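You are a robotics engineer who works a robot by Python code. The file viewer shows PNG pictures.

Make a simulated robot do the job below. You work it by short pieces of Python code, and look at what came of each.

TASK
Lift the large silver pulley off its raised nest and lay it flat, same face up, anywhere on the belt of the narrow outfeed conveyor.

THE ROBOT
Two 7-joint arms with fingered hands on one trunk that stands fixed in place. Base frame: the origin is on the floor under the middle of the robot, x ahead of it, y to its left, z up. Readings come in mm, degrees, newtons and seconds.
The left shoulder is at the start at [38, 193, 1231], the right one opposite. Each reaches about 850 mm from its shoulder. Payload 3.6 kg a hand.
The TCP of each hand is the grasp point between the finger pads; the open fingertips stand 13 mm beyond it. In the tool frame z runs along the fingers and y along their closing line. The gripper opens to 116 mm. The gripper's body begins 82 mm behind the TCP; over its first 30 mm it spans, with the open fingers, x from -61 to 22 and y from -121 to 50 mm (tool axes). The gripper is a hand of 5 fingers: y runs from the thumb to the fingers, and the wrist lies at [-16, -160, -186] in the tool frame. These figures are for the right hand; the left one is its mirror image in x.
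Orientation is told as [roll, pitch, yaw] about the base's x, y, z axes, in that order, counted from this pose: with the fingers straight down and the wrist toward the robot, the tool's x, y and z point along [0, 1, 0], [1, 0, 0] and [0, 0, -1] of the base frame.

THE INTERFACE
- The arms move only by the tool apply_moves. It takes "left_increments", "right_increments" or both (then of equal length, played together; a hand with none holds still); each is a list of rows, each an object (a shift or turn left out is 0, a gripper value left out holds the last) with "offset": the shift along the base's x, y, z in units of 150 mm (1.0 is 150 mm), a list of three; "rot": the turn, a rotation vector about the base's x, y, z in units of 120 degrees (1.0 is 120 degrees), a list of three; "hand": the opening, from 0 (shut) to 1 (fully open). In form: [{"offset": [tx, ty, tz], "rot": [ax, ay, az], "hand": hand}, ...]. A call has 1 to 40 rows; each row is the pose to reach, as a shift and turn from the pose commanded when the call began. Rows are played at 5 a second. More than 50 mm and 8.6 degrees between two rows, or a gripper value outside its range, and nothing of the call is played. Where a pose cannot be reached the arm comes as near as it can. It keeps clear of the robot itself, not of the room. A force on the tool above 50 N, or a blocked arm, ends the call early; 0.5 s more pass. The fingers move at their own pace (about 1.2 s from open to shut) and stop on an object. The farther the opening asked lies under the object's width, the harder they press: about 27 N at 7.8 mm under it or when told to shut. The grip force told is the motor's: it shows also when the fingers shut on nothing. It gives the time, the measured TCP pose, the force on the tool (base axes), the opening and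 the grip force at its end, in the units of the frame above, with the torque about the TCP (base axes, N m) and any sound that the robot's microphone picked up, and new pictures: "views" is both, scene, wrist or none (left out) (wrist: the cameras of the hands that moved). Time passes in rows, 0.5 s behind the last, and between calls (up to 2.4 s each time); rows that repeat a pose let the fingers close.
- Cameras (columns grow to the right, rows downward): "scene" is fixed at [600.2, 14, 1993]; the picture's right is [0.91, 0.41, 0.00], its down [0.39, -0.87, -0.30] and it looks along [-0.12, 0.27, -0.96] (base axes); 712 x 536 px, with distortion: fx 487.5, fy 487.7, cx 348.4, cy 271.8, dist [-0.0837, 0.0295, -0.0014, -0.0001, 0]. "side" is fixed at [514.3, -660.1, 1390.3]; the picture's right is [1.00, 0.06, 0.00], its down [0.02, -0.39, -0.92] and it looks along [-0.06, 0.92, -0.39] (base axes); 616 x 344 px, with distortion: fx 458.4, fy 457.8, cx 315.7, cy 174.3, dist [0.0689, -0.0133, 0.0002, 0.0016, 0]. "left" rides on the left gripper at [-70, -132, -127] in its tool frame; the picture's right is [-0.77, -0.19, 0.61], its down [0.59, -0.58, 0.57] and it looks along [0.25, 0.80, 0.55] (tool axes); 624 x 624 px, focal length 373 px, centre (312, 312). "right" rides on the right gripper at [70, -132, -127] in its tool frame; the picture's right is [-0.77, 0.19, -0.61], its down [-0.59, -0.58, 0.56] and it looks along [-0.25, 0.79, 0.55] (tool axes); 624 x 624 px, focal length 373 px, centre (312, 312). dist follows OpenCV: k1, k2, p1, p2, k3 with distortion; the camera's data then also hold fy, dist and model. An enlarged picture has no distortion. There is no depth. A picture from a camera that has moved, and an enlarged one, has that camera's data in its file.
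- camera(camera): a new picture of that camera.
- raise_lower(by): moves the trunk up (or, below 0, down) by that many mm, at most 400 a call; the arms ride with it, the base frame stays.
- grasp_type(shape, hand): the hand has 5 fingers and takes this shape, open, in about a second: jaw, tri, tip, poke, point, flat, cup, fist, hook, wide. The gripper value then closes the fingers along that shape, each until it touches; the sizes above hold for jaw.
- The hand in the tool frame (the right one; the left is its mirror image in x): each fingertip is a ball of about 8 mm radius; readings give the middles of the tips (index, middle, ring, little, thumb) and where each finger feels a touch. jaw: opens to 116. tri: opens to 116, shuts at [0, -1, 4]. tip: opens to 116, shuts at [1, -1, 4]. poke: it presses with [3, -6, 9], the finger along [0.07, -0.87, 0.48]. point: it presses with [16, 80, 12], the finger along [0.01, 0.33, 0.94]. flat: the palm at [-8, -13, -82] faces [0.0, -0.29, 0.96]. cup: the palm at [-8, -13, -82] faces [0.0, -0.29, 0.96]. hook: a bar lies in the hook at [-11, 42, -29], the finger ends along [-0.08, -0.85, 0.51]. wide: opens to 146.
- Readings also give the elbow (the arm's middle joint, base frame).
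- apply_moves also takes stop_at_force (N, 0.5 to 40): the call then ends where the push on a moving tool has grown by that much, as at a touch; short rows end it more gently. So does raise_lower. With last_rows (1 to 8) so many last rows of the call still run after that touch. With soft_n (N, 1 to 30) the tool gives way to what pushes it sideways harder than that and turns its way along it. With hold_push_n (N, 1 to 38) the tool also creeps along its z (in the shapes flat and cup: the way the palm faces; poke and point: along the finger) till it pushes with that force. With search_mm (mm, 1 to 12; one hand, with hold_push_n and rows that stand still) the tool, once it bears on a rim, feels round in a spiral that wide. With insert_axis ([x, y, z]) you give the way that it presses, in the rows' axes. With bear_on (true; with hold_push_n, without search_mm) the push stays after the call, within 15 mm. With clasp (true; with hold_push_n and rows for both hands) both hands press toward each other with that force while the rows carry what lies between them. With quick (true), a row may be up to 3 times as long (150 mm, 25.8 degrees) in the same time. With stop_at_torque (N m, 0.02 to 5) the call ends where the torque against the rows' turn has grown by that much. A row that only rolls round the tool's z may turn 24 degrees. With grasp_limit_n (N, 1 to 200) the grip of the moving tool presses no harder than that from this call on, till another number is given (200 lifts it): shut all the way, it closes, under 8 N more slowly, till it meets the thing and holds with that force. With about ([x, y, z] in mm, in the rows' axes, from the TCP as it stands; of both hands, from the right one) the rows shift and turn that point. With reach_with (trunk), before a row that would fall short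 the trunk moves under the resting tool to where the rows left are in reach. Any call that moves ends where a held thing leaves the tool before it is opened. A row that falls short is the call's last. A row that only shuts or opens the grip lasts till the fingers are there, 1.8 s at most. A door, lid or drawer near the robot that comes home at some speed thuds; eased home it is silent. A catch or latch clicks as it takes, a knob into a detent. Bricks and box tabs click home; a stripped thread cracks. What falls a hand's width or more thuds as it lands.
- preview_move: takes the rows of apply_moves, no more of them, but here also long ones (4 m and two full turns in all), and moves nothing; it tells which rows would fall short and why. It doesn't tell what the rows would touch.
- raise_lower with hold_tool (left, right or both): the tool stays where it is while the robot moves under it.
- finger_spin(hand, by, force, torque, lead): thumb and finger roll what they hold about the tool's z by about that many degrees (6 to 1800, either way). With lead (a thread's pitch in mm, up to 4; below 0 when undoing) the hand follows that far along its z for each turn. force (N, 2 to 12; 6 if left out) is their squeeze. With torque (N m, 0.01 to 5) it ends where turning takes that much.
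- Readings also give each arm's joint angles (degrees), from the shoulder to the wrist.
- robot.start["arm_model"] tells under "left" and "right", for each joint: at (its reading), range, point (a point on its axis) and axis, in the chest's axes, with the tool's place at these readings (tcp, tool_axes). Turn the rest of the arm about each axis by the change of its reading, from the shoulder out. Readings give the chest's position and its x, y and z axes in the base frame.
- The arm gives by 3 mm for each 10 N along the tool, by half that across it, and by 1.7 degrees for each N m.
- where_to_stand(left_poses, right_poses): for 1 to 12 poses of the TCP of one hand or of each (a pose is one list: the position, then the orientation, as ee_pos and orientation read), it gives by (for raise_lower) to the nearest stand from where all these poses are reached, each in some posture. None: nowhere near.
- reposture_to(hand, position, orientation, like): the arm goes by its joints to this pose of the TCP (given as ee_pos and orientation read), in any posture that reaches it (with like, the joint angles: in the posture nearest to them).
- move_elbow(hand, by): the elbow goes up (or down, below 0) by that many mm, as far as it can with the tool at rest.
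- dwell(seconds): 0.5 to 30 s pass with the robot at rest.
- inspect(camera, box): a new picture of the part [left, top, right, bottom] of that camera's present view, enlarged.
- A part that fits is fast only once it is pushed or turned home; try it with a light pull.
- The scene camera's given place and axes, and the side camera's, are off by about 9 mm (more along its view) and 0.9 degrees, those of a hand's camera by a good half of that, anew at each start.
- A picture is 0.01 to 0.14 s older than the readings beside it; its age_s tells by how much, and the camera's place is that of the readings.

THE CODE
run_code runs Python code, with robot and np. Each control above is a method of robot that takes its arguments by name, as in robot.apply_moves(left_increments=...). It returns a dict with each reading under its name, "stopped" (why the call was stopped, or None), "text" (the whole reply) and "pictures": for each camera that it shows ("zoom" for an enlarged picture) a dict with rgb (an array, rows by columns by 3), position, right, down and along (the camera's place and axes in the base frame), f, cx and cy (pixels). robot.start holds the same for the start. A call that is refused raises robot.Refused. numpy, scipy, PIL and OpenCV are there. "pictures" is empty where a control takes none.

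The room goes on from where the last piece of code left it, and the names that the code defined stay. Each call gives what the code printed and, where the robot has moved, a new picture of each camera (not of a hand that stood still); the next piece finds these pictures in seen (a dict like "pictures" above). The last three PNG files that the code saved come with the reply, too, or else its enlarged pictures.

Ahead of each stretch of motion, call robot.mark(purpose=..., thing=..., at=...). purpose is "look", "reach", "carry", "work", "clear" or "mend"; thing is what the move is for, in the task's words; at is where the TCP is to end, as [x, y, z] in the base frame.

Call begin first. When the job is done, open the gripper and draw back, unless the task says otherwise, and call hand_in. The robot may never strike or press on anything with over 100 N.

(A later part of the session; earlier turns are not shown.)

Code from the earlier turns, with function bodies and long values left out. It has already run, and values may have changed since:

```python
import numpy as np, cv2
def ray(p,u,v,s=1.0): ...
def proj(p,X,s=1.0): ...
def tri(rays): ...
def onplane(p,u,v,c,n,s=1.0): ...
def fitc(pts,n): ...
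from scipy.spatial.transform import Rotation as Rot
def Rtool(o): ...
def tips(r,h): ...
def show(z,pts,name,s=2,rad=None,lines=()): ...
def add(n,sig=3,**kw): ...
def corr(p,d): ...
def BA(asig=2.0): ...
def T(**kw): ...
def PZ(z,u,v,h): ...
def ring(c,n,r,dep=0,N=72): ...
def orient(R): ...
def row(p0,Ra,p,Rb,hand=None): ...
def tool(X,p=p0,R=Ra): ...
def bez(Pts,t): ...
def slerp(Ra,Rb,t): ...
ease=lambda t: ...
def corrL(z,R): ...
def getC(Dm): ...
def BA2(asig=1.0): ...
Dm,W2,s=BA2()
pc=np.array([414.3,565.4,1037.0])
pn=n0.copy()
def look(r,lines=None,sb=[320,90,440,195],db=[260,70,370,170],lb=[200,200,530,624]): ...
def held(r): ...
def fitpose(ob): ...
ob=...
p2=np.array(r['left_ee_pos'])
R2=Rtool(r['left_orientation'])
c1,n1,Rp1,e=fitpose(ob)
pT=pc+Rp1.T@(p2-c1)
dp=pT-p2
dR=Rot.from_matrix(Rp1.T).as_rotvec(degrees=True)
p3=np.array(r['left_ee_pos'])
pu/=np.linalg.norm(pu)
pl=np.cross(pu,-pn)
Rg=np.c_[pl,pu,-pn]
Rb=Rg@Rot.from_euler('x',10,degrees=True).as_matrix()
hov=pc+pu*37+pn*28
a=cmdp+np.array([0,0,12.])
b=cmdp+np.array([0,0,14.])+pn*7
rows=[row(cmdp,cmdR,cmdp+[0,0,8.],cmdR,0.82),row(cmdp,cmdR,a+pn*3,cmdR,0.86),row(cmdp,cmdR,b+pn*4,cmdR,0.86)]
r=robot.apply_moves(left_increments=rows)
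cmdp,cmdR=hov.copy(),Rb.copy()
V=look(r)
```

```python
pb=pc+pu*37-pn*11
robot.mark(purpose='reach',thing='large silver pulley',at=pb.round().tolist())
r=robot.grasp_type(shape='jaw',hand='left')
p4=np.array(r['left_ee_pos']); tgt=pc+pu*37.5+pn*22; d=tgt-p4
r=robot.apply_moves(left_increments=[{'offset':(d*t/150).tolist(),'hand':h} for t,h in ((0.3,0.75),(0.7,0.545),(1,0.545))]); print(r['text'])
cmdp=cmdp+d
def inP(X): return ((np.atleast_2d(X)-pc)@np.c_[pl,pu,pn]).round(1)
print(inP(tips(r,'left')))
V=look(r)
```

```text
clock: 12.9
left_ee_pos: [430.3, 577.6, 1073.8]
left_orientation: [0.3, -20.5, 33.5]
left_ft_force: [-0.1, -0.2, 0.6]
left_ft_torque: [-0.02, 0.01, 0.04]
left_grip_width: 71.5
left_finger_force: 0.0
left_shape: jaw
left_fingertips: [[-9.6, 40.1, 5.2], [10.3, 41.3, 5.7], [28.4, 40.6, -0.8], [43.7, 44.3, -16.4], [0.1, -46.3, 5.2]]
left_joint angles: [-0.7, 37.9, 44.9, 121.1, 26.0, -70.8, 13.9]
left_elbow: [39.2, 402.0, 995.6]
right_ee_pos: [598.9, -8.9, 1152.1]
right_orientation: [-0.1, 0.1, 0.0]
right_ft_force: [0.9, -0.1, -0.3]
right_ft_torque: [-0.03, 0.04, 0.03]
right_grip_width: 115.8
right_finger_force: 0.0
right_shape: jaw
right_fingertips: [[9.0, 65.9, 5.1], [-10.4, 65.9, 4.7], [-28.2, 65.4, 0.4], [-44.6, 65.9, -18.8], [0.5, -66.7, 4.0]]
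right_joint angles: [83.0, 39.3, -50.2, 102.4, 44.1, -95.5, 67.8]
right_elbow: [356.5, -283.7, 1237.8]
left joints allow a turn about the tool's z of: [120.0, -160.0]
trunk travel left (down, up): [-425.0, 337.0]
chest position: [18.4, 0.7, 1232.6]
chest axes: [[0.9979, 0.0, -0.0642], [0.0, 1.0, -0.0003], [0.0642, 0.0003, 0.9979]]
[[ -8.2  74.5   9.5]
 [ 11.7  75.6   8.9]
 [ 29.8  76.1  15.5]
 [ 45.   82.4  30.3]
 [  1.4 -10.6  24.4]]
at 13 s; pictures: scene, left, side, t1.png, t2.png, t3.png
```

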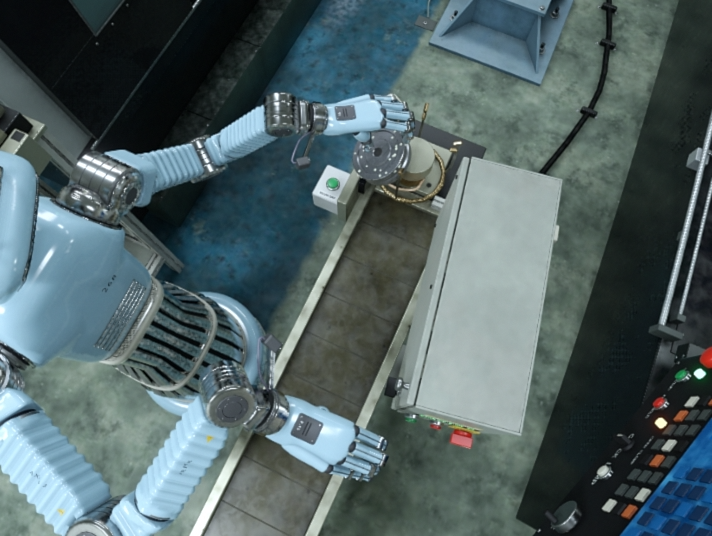

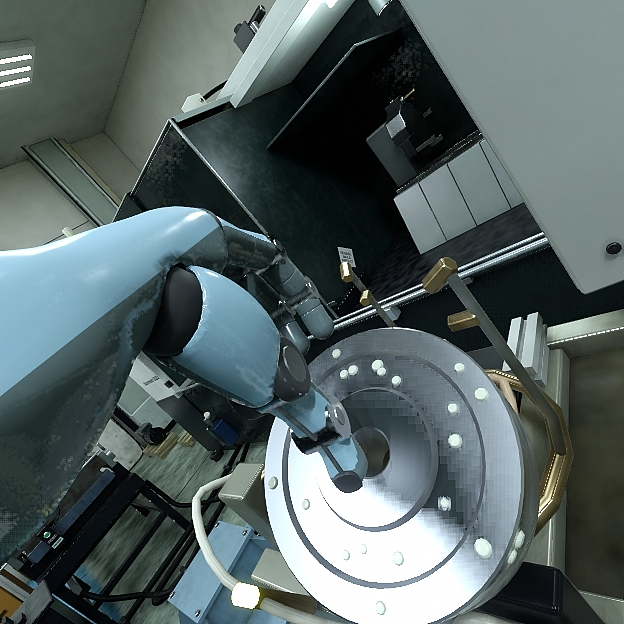

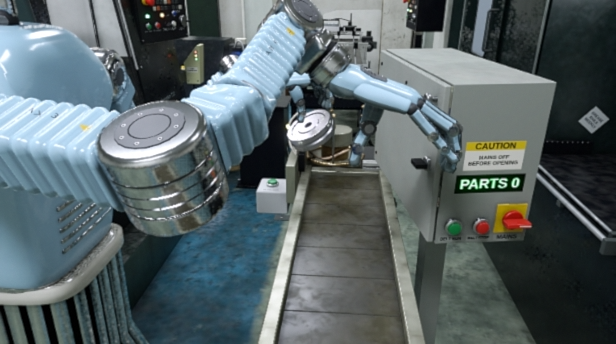

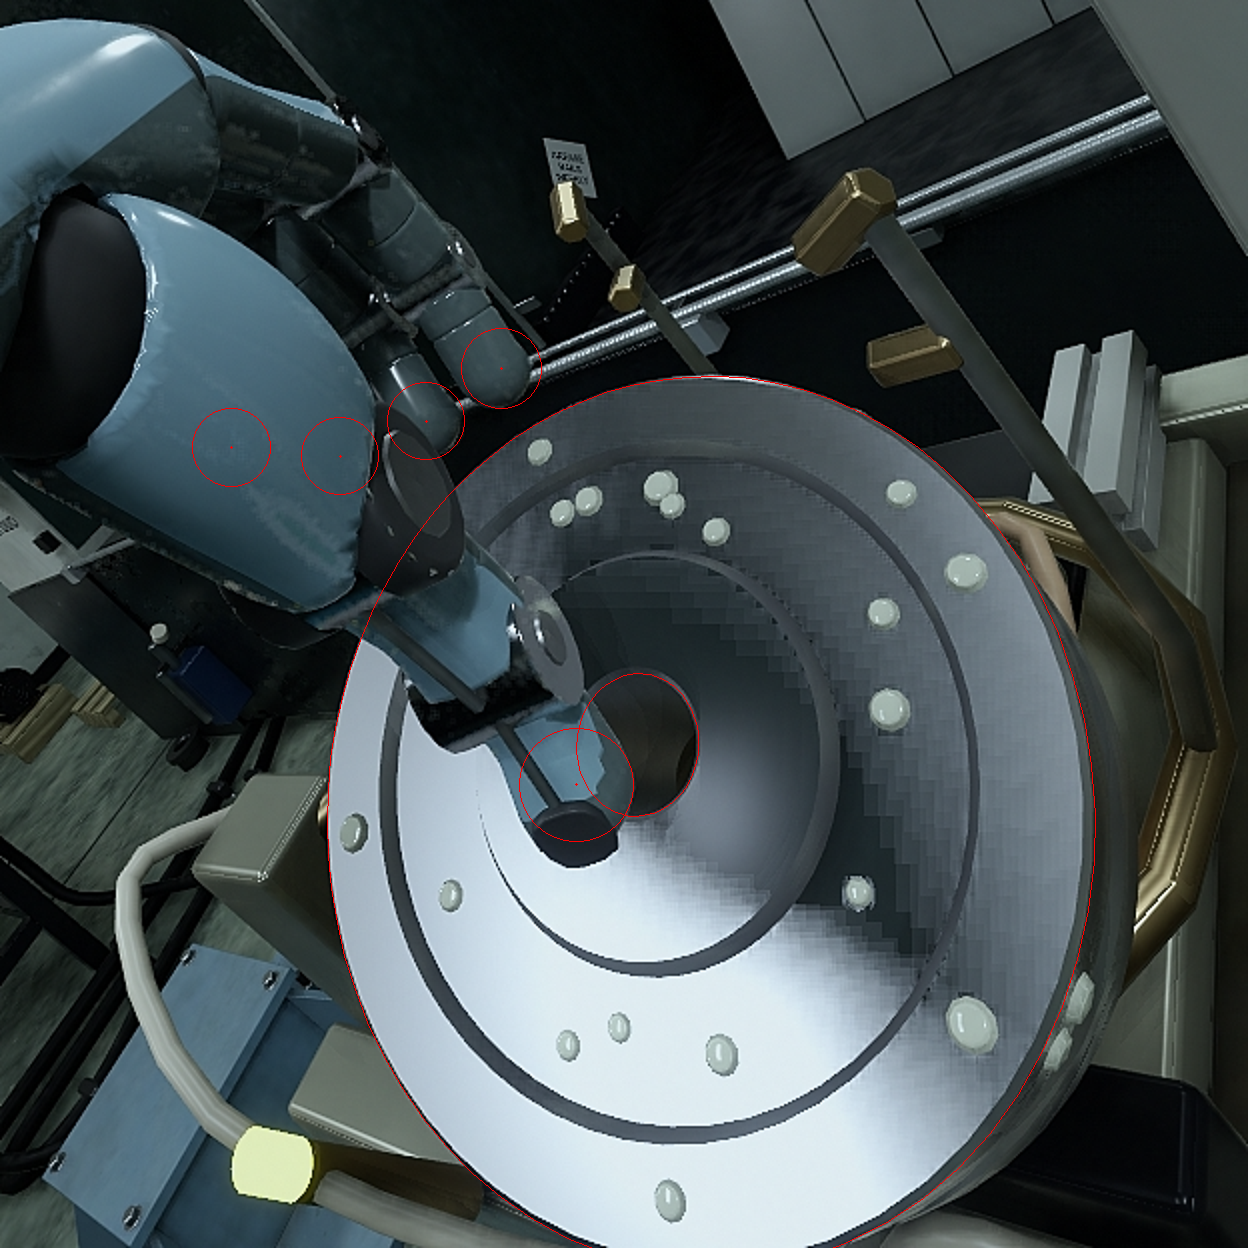

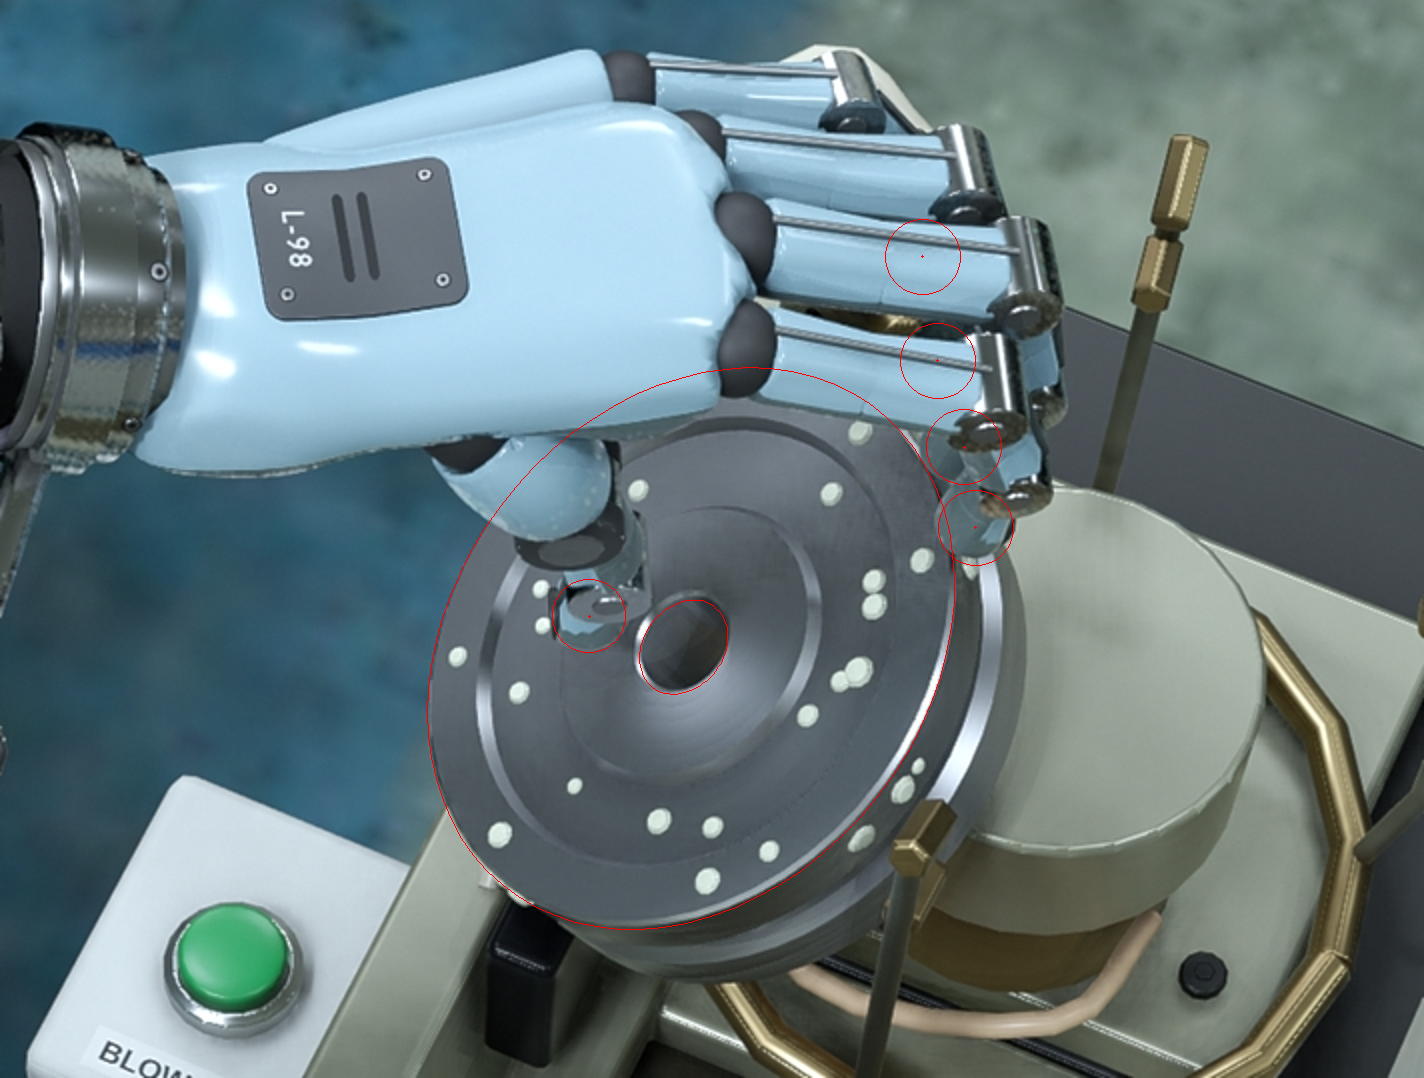

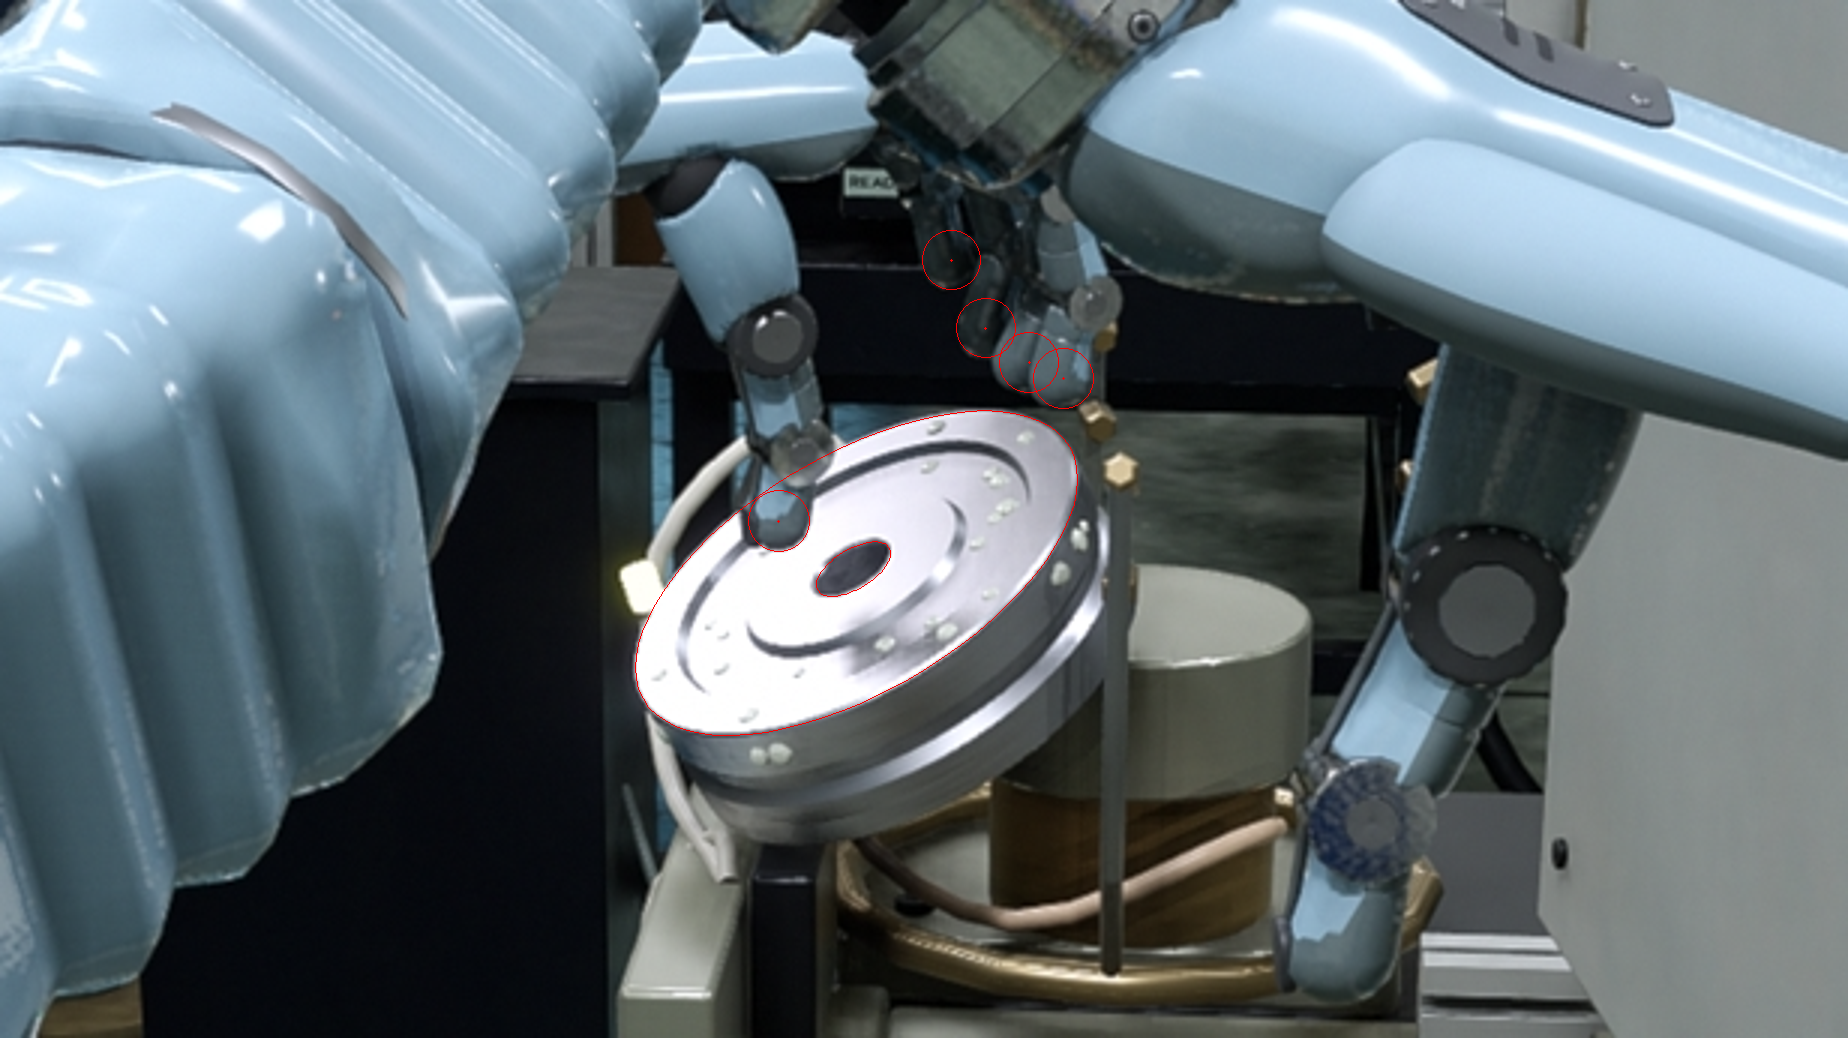

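```python
q=robot.dwell(seconds=0.5); print(q['left_grip_width'],q['left_fingertips'],q['left_ee_pos'],q['clock'])
p5=np.array(r['left_ee_pos']);R5=Rtool(r['left_orientation'])
def TV(V,**kw): return tri([ray(V[k],*v,3 if k=='d' else 2) for k,v in kw.items()])
for n,kw in dict(IP=dict(l=(550,637),s=(606,607),d=(804,455)),MCP=dict(l=(418,483),s=(572,549),d=(777,338)),DIP=dict(s=(1018,497),d=(1096,300))).items():
    X,e=TV(V,**kw); print(n,tool(X,p5,R5),np.round(e,1))
```

```text
64.2 [[-8.6, 37.8, 5.4], [9.5, 38.5, 5.0], [26.4, 39.8, -0.3], [44.1, 43.6, -16.3], [-0.2, -42.1, 4.5]] [430.3, 577.5, 1073.8] 13.5
IP [-11.2 -37.7 -13.7] [0.5 0.7 0.5]
MCP [-16.1 -35.2 -47.8] [0.6 0.5 0.4]
DIP [-17.1  52.7 -13.8] [0.1 0.1]
at 14 s; pictures: scene, left, side
```

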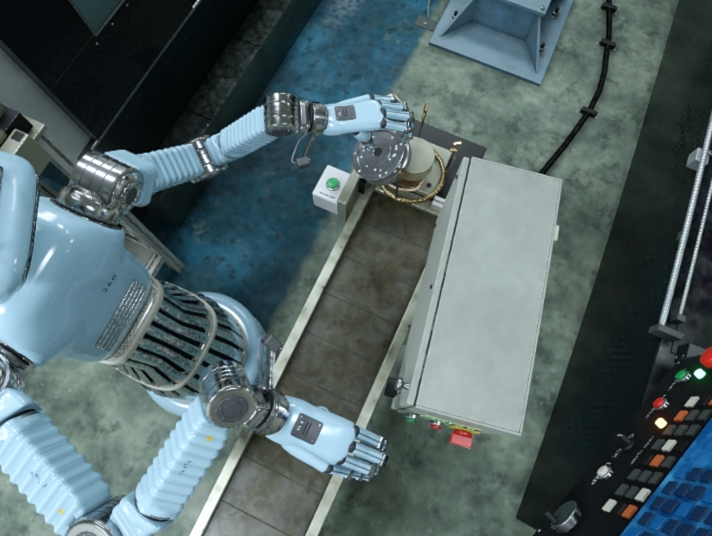

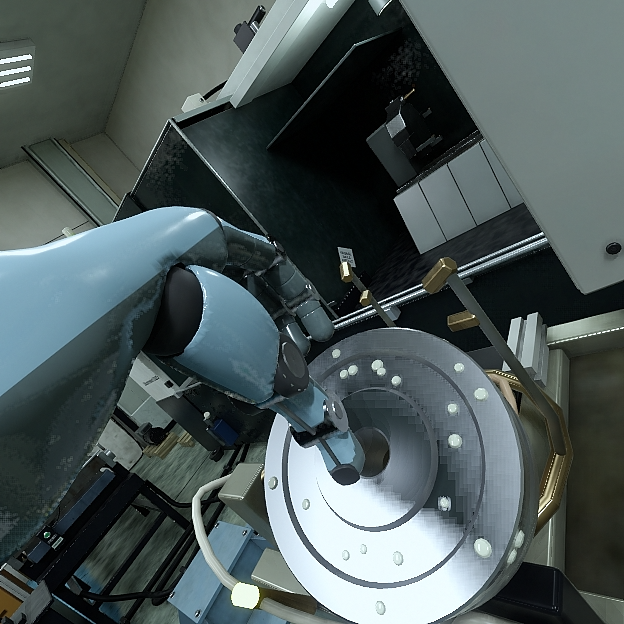

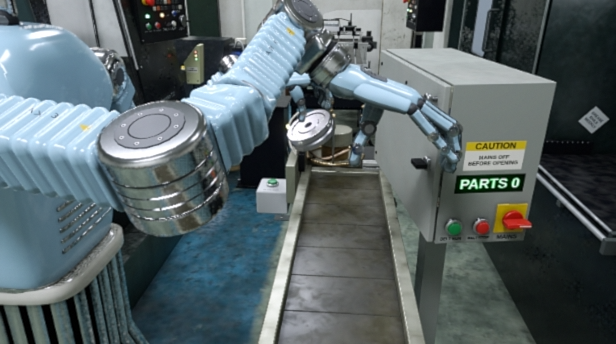

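```python
r=q
V=look(r,lines=[(ring(pc,pn,11,0),'red'),(ring(pc,pn,11,39),'yellow')],sb=[355,135,400,170],db=[285,95,335,140],lb=[285,370,415,500])
print(inP(tips(r,'left')))
```

```text
[[-7.4 72.2  9.7]
 [10.6 73.  10.1]
 [27.5 75.3 15.1]
 [45.1 81.9 30.3]
 [ 1.3 -6.3 24.4]]
at 14 s; pictures: t1.png, t2.png, t3.png
```

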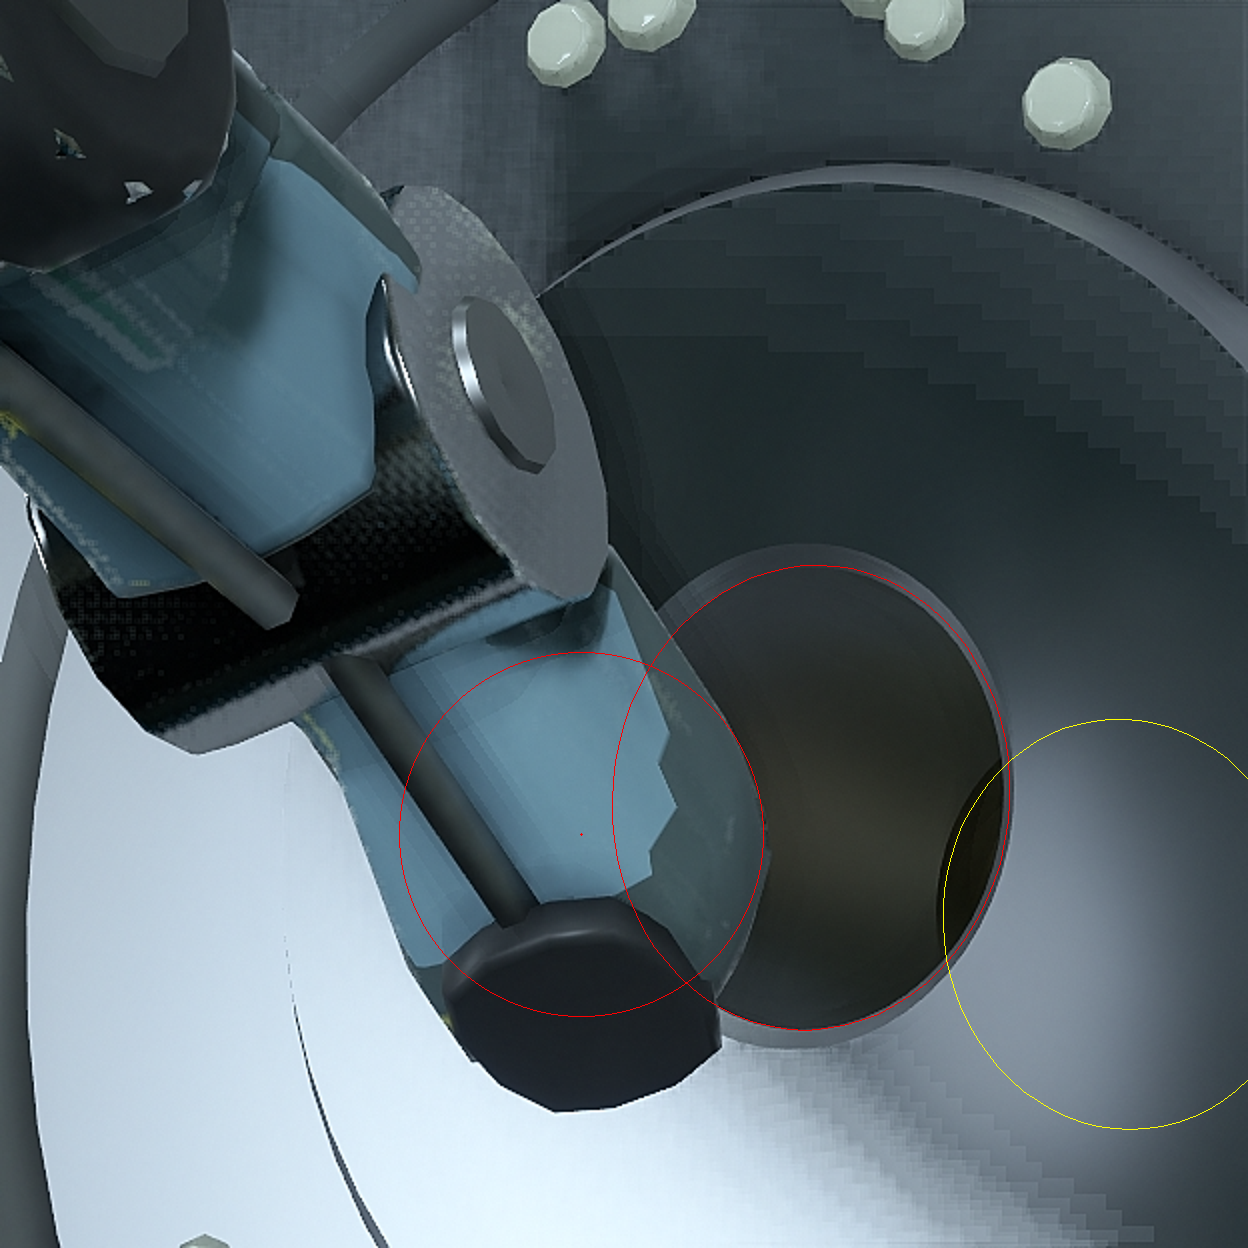

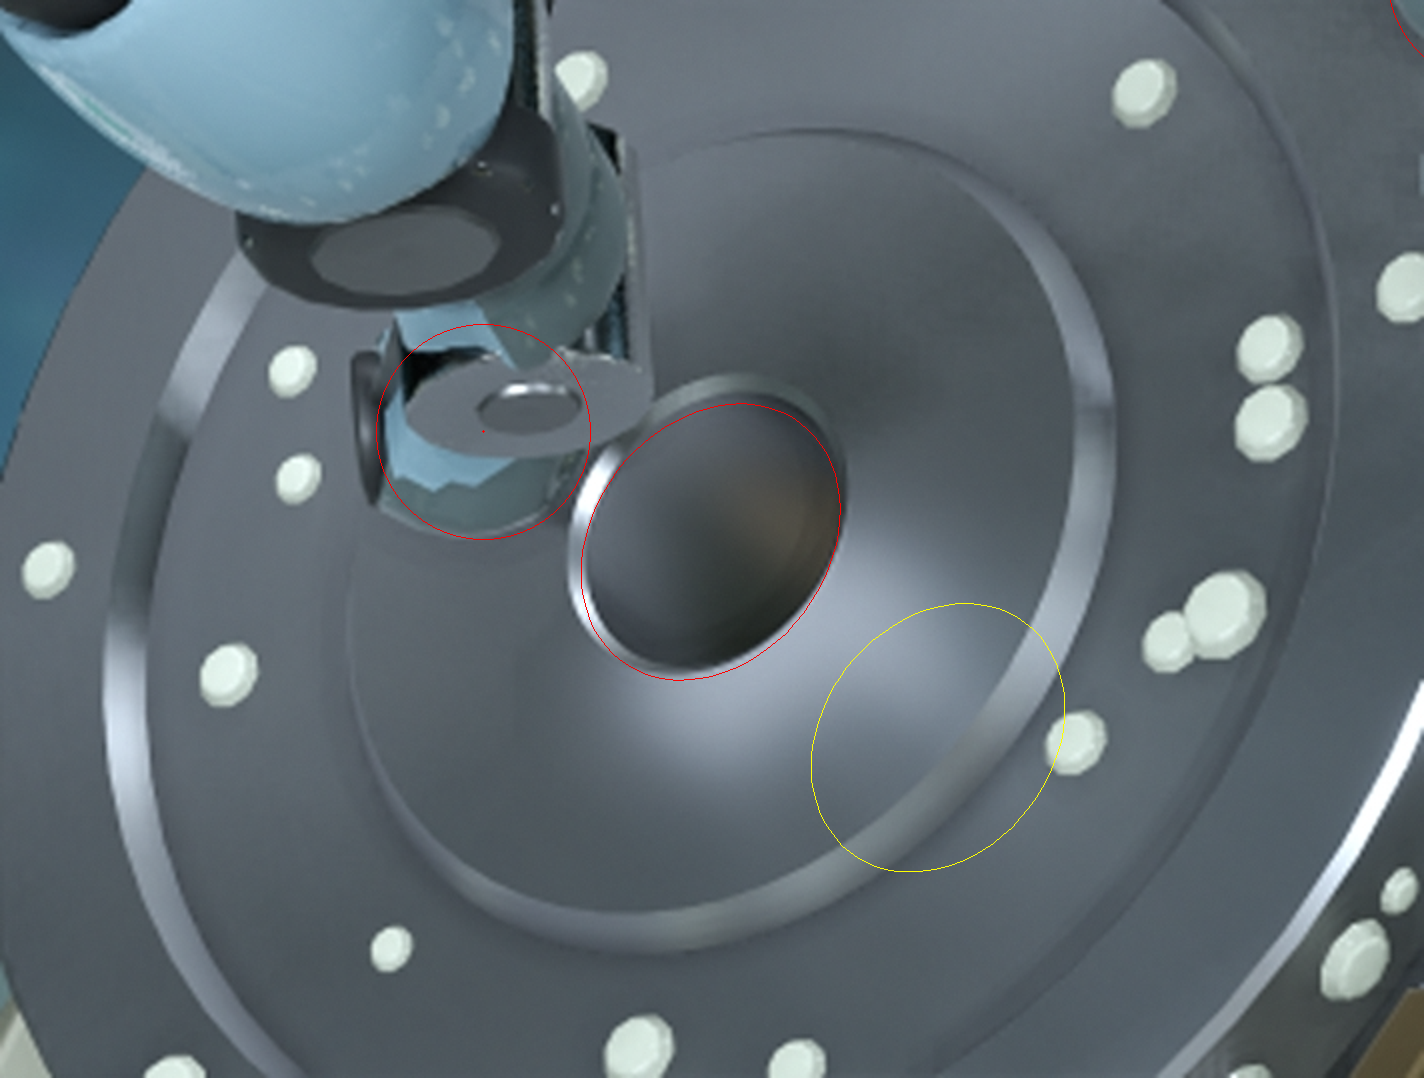

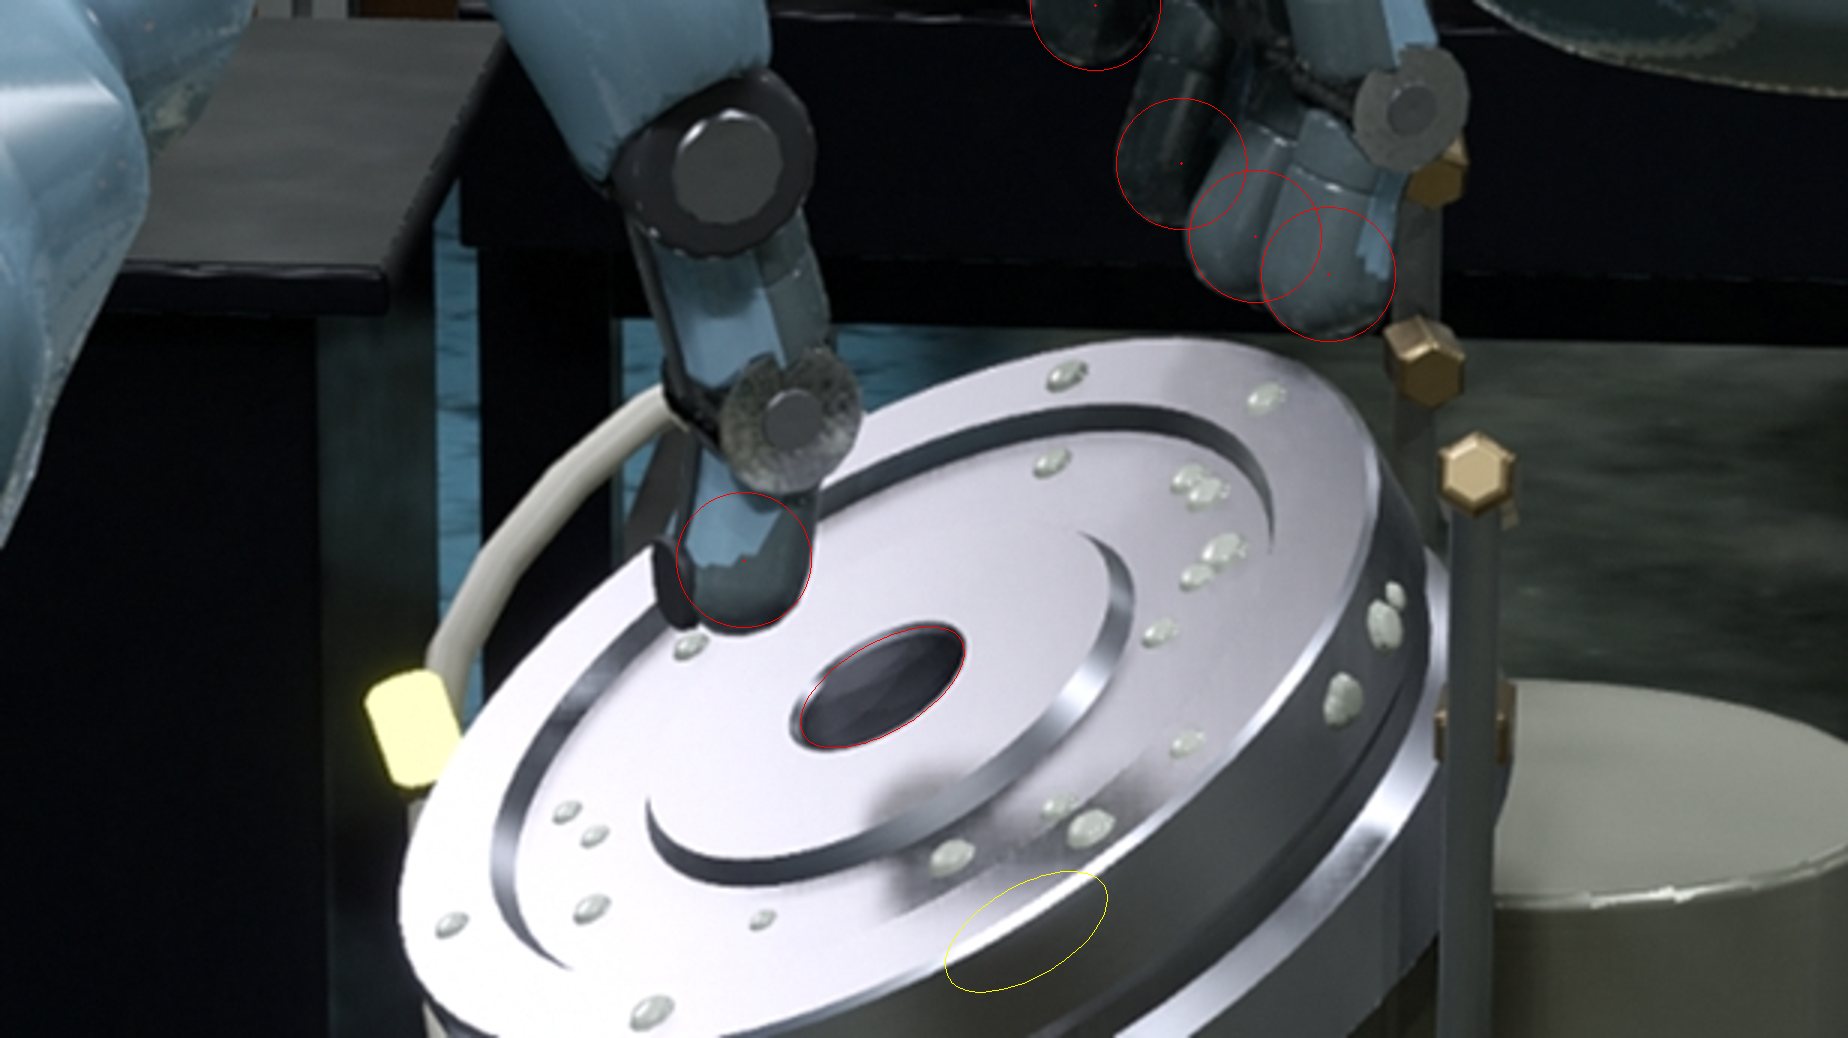

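```python
X,e=TV(V,l=(507,385),s=(529,408),d=(790,420)); p5=np.array(r['left_ee_pos']);R5=Rtool(r['left_orientation']); print('IP',tool(X,p5,R5),e)
th=np.array([0,-42.1,4.7])
def poseT(l,u,h,theta):
    R=Rg@Rot.from_euler('x',theta,degrees=True).as_matrix()
    return pc+l*pl+u*pu+h*pn-R@th,R
def rel(r,poses,hand=None):
    p=np.array(r['left_ee_pos']);R=Rtool(r['left_orientation'])
    return [row(p,R,a,b,hand) for a,b in poses]
poses=[poseT(*a) for a in [(1.1,-4.5,20,6),(0.9,-2.5,14,1),(0.8,-1,8,-3),(0.8,-1,3,-3),(0.8,-1.2,-2,-3),(0.8,-1.8,-6,-3),(0.8,-2.2,-10,-3),(0.8,-2.6,-14,-3)]]
rows=rel(r,poses)
print(robot.preview_move(left_increments=rows)['text'])
robot.mark(purpose='reach',thing='large silver pulley',at=poses[-1][0].round().tolist())
r=robot.apply_moves(left_increments=rows,stop_at_force=3); print(r['text'])
print(inP(tips(r,'left')))
V=look(r,sb=[345,115,425,185],db=[275,85,345,150],lb=[240,280,470,530])
```

```text
IP [-11.1 -34.3 -13.8] [np.float64(0.5484019680181659), np.float64(0.4838489733904649), np.float64(0.48800515085388835)]
every row is in reach
left fingertips at the last pose, as now bent (base frame): [[478.0, 598.0, 1069.0], [468.0, 613.0, 1069.0], [457.0, 627.0, 1074.0], [442.0, 637.0, 1090.0], [418.0, 568.0, 1025.0]]
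clock: 15.2
left_ee_pos: [438.7, 581.7, 1068.2]
left_orientation: [0.0, -33.2, 33.5]
left_ft_force: [-0.9, -0.1, 0.5]
left_ft_torque: [-0.04, 0.05, -0.01]
left_grip_width: 63.5
left_finger_force: 0.0
left_shape: jaw
left_fingertips: [[-7.7, 39.5, 5.1], [9.3, 39.2, 4.8], [26.4, 39.8, -0.3], [44.1, 43.6, -16.3], [0.9, -39.6, 5.5]]
left_touch: [-, -, -, -, [5.5, -48.4, 8.9]]
left_joint angles: [-3.4, 28.3, 44.2, 120.8, 20.8, -50.6, 10.1]
left_elbow: [21.0, 360.2, 961.9]
right_ee_pos: [598.8, -9.2, 1152.1]
right_orientation: [-0.1, 0.1, 0.0]
right_ft_force: [-0.4, -0.2, 0.4]
right_ft_torque: [0.01, -0.01, 0.0]
right_grip_width: 115.8
right_finger_force: 0.1
right_shape: jaw
right_fingertips: [[9.0, 65.9, 5.1], [-10.4, 65.9, 4.7], [-28.2, 65.4, 0.4], [-44.6, 65.9, -18.8], [0.5, -66.7, 4.0]]
right_joint angles: [83.0, 39.3, -50.2, 102.4, 44.1, -95.5, 67.8]
right_elbow: [356.5, -283.7, 1237.8]
left joints allow a turn about the tool's z of: [30.0, -210.0]
trunk travel left (down, up): [-425.0, 337.0]
chest position: [18.3, 0.4, 1232.6]
chest axes: [[0.9979, 0.0, -0.0641], [0.0, 1.0, -0.0001], [0.0641, 0.0001, 0.9979]]
stopped in row 6 (left hand): the force on the tool changed by as much as was asked; the commanded pose now lies on the row's line, as far along as the tool got
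[[-7.5 80.8  8.9]
 [ 9.5 80.5  9.2]
 [26.6 80.8 14.3]
 [44.3 83.8 30.5]
 [ 1.   1.8  4.6]]
at 15 s; pictures: scene, left, side, t1.png, t2.png, t3.png
```

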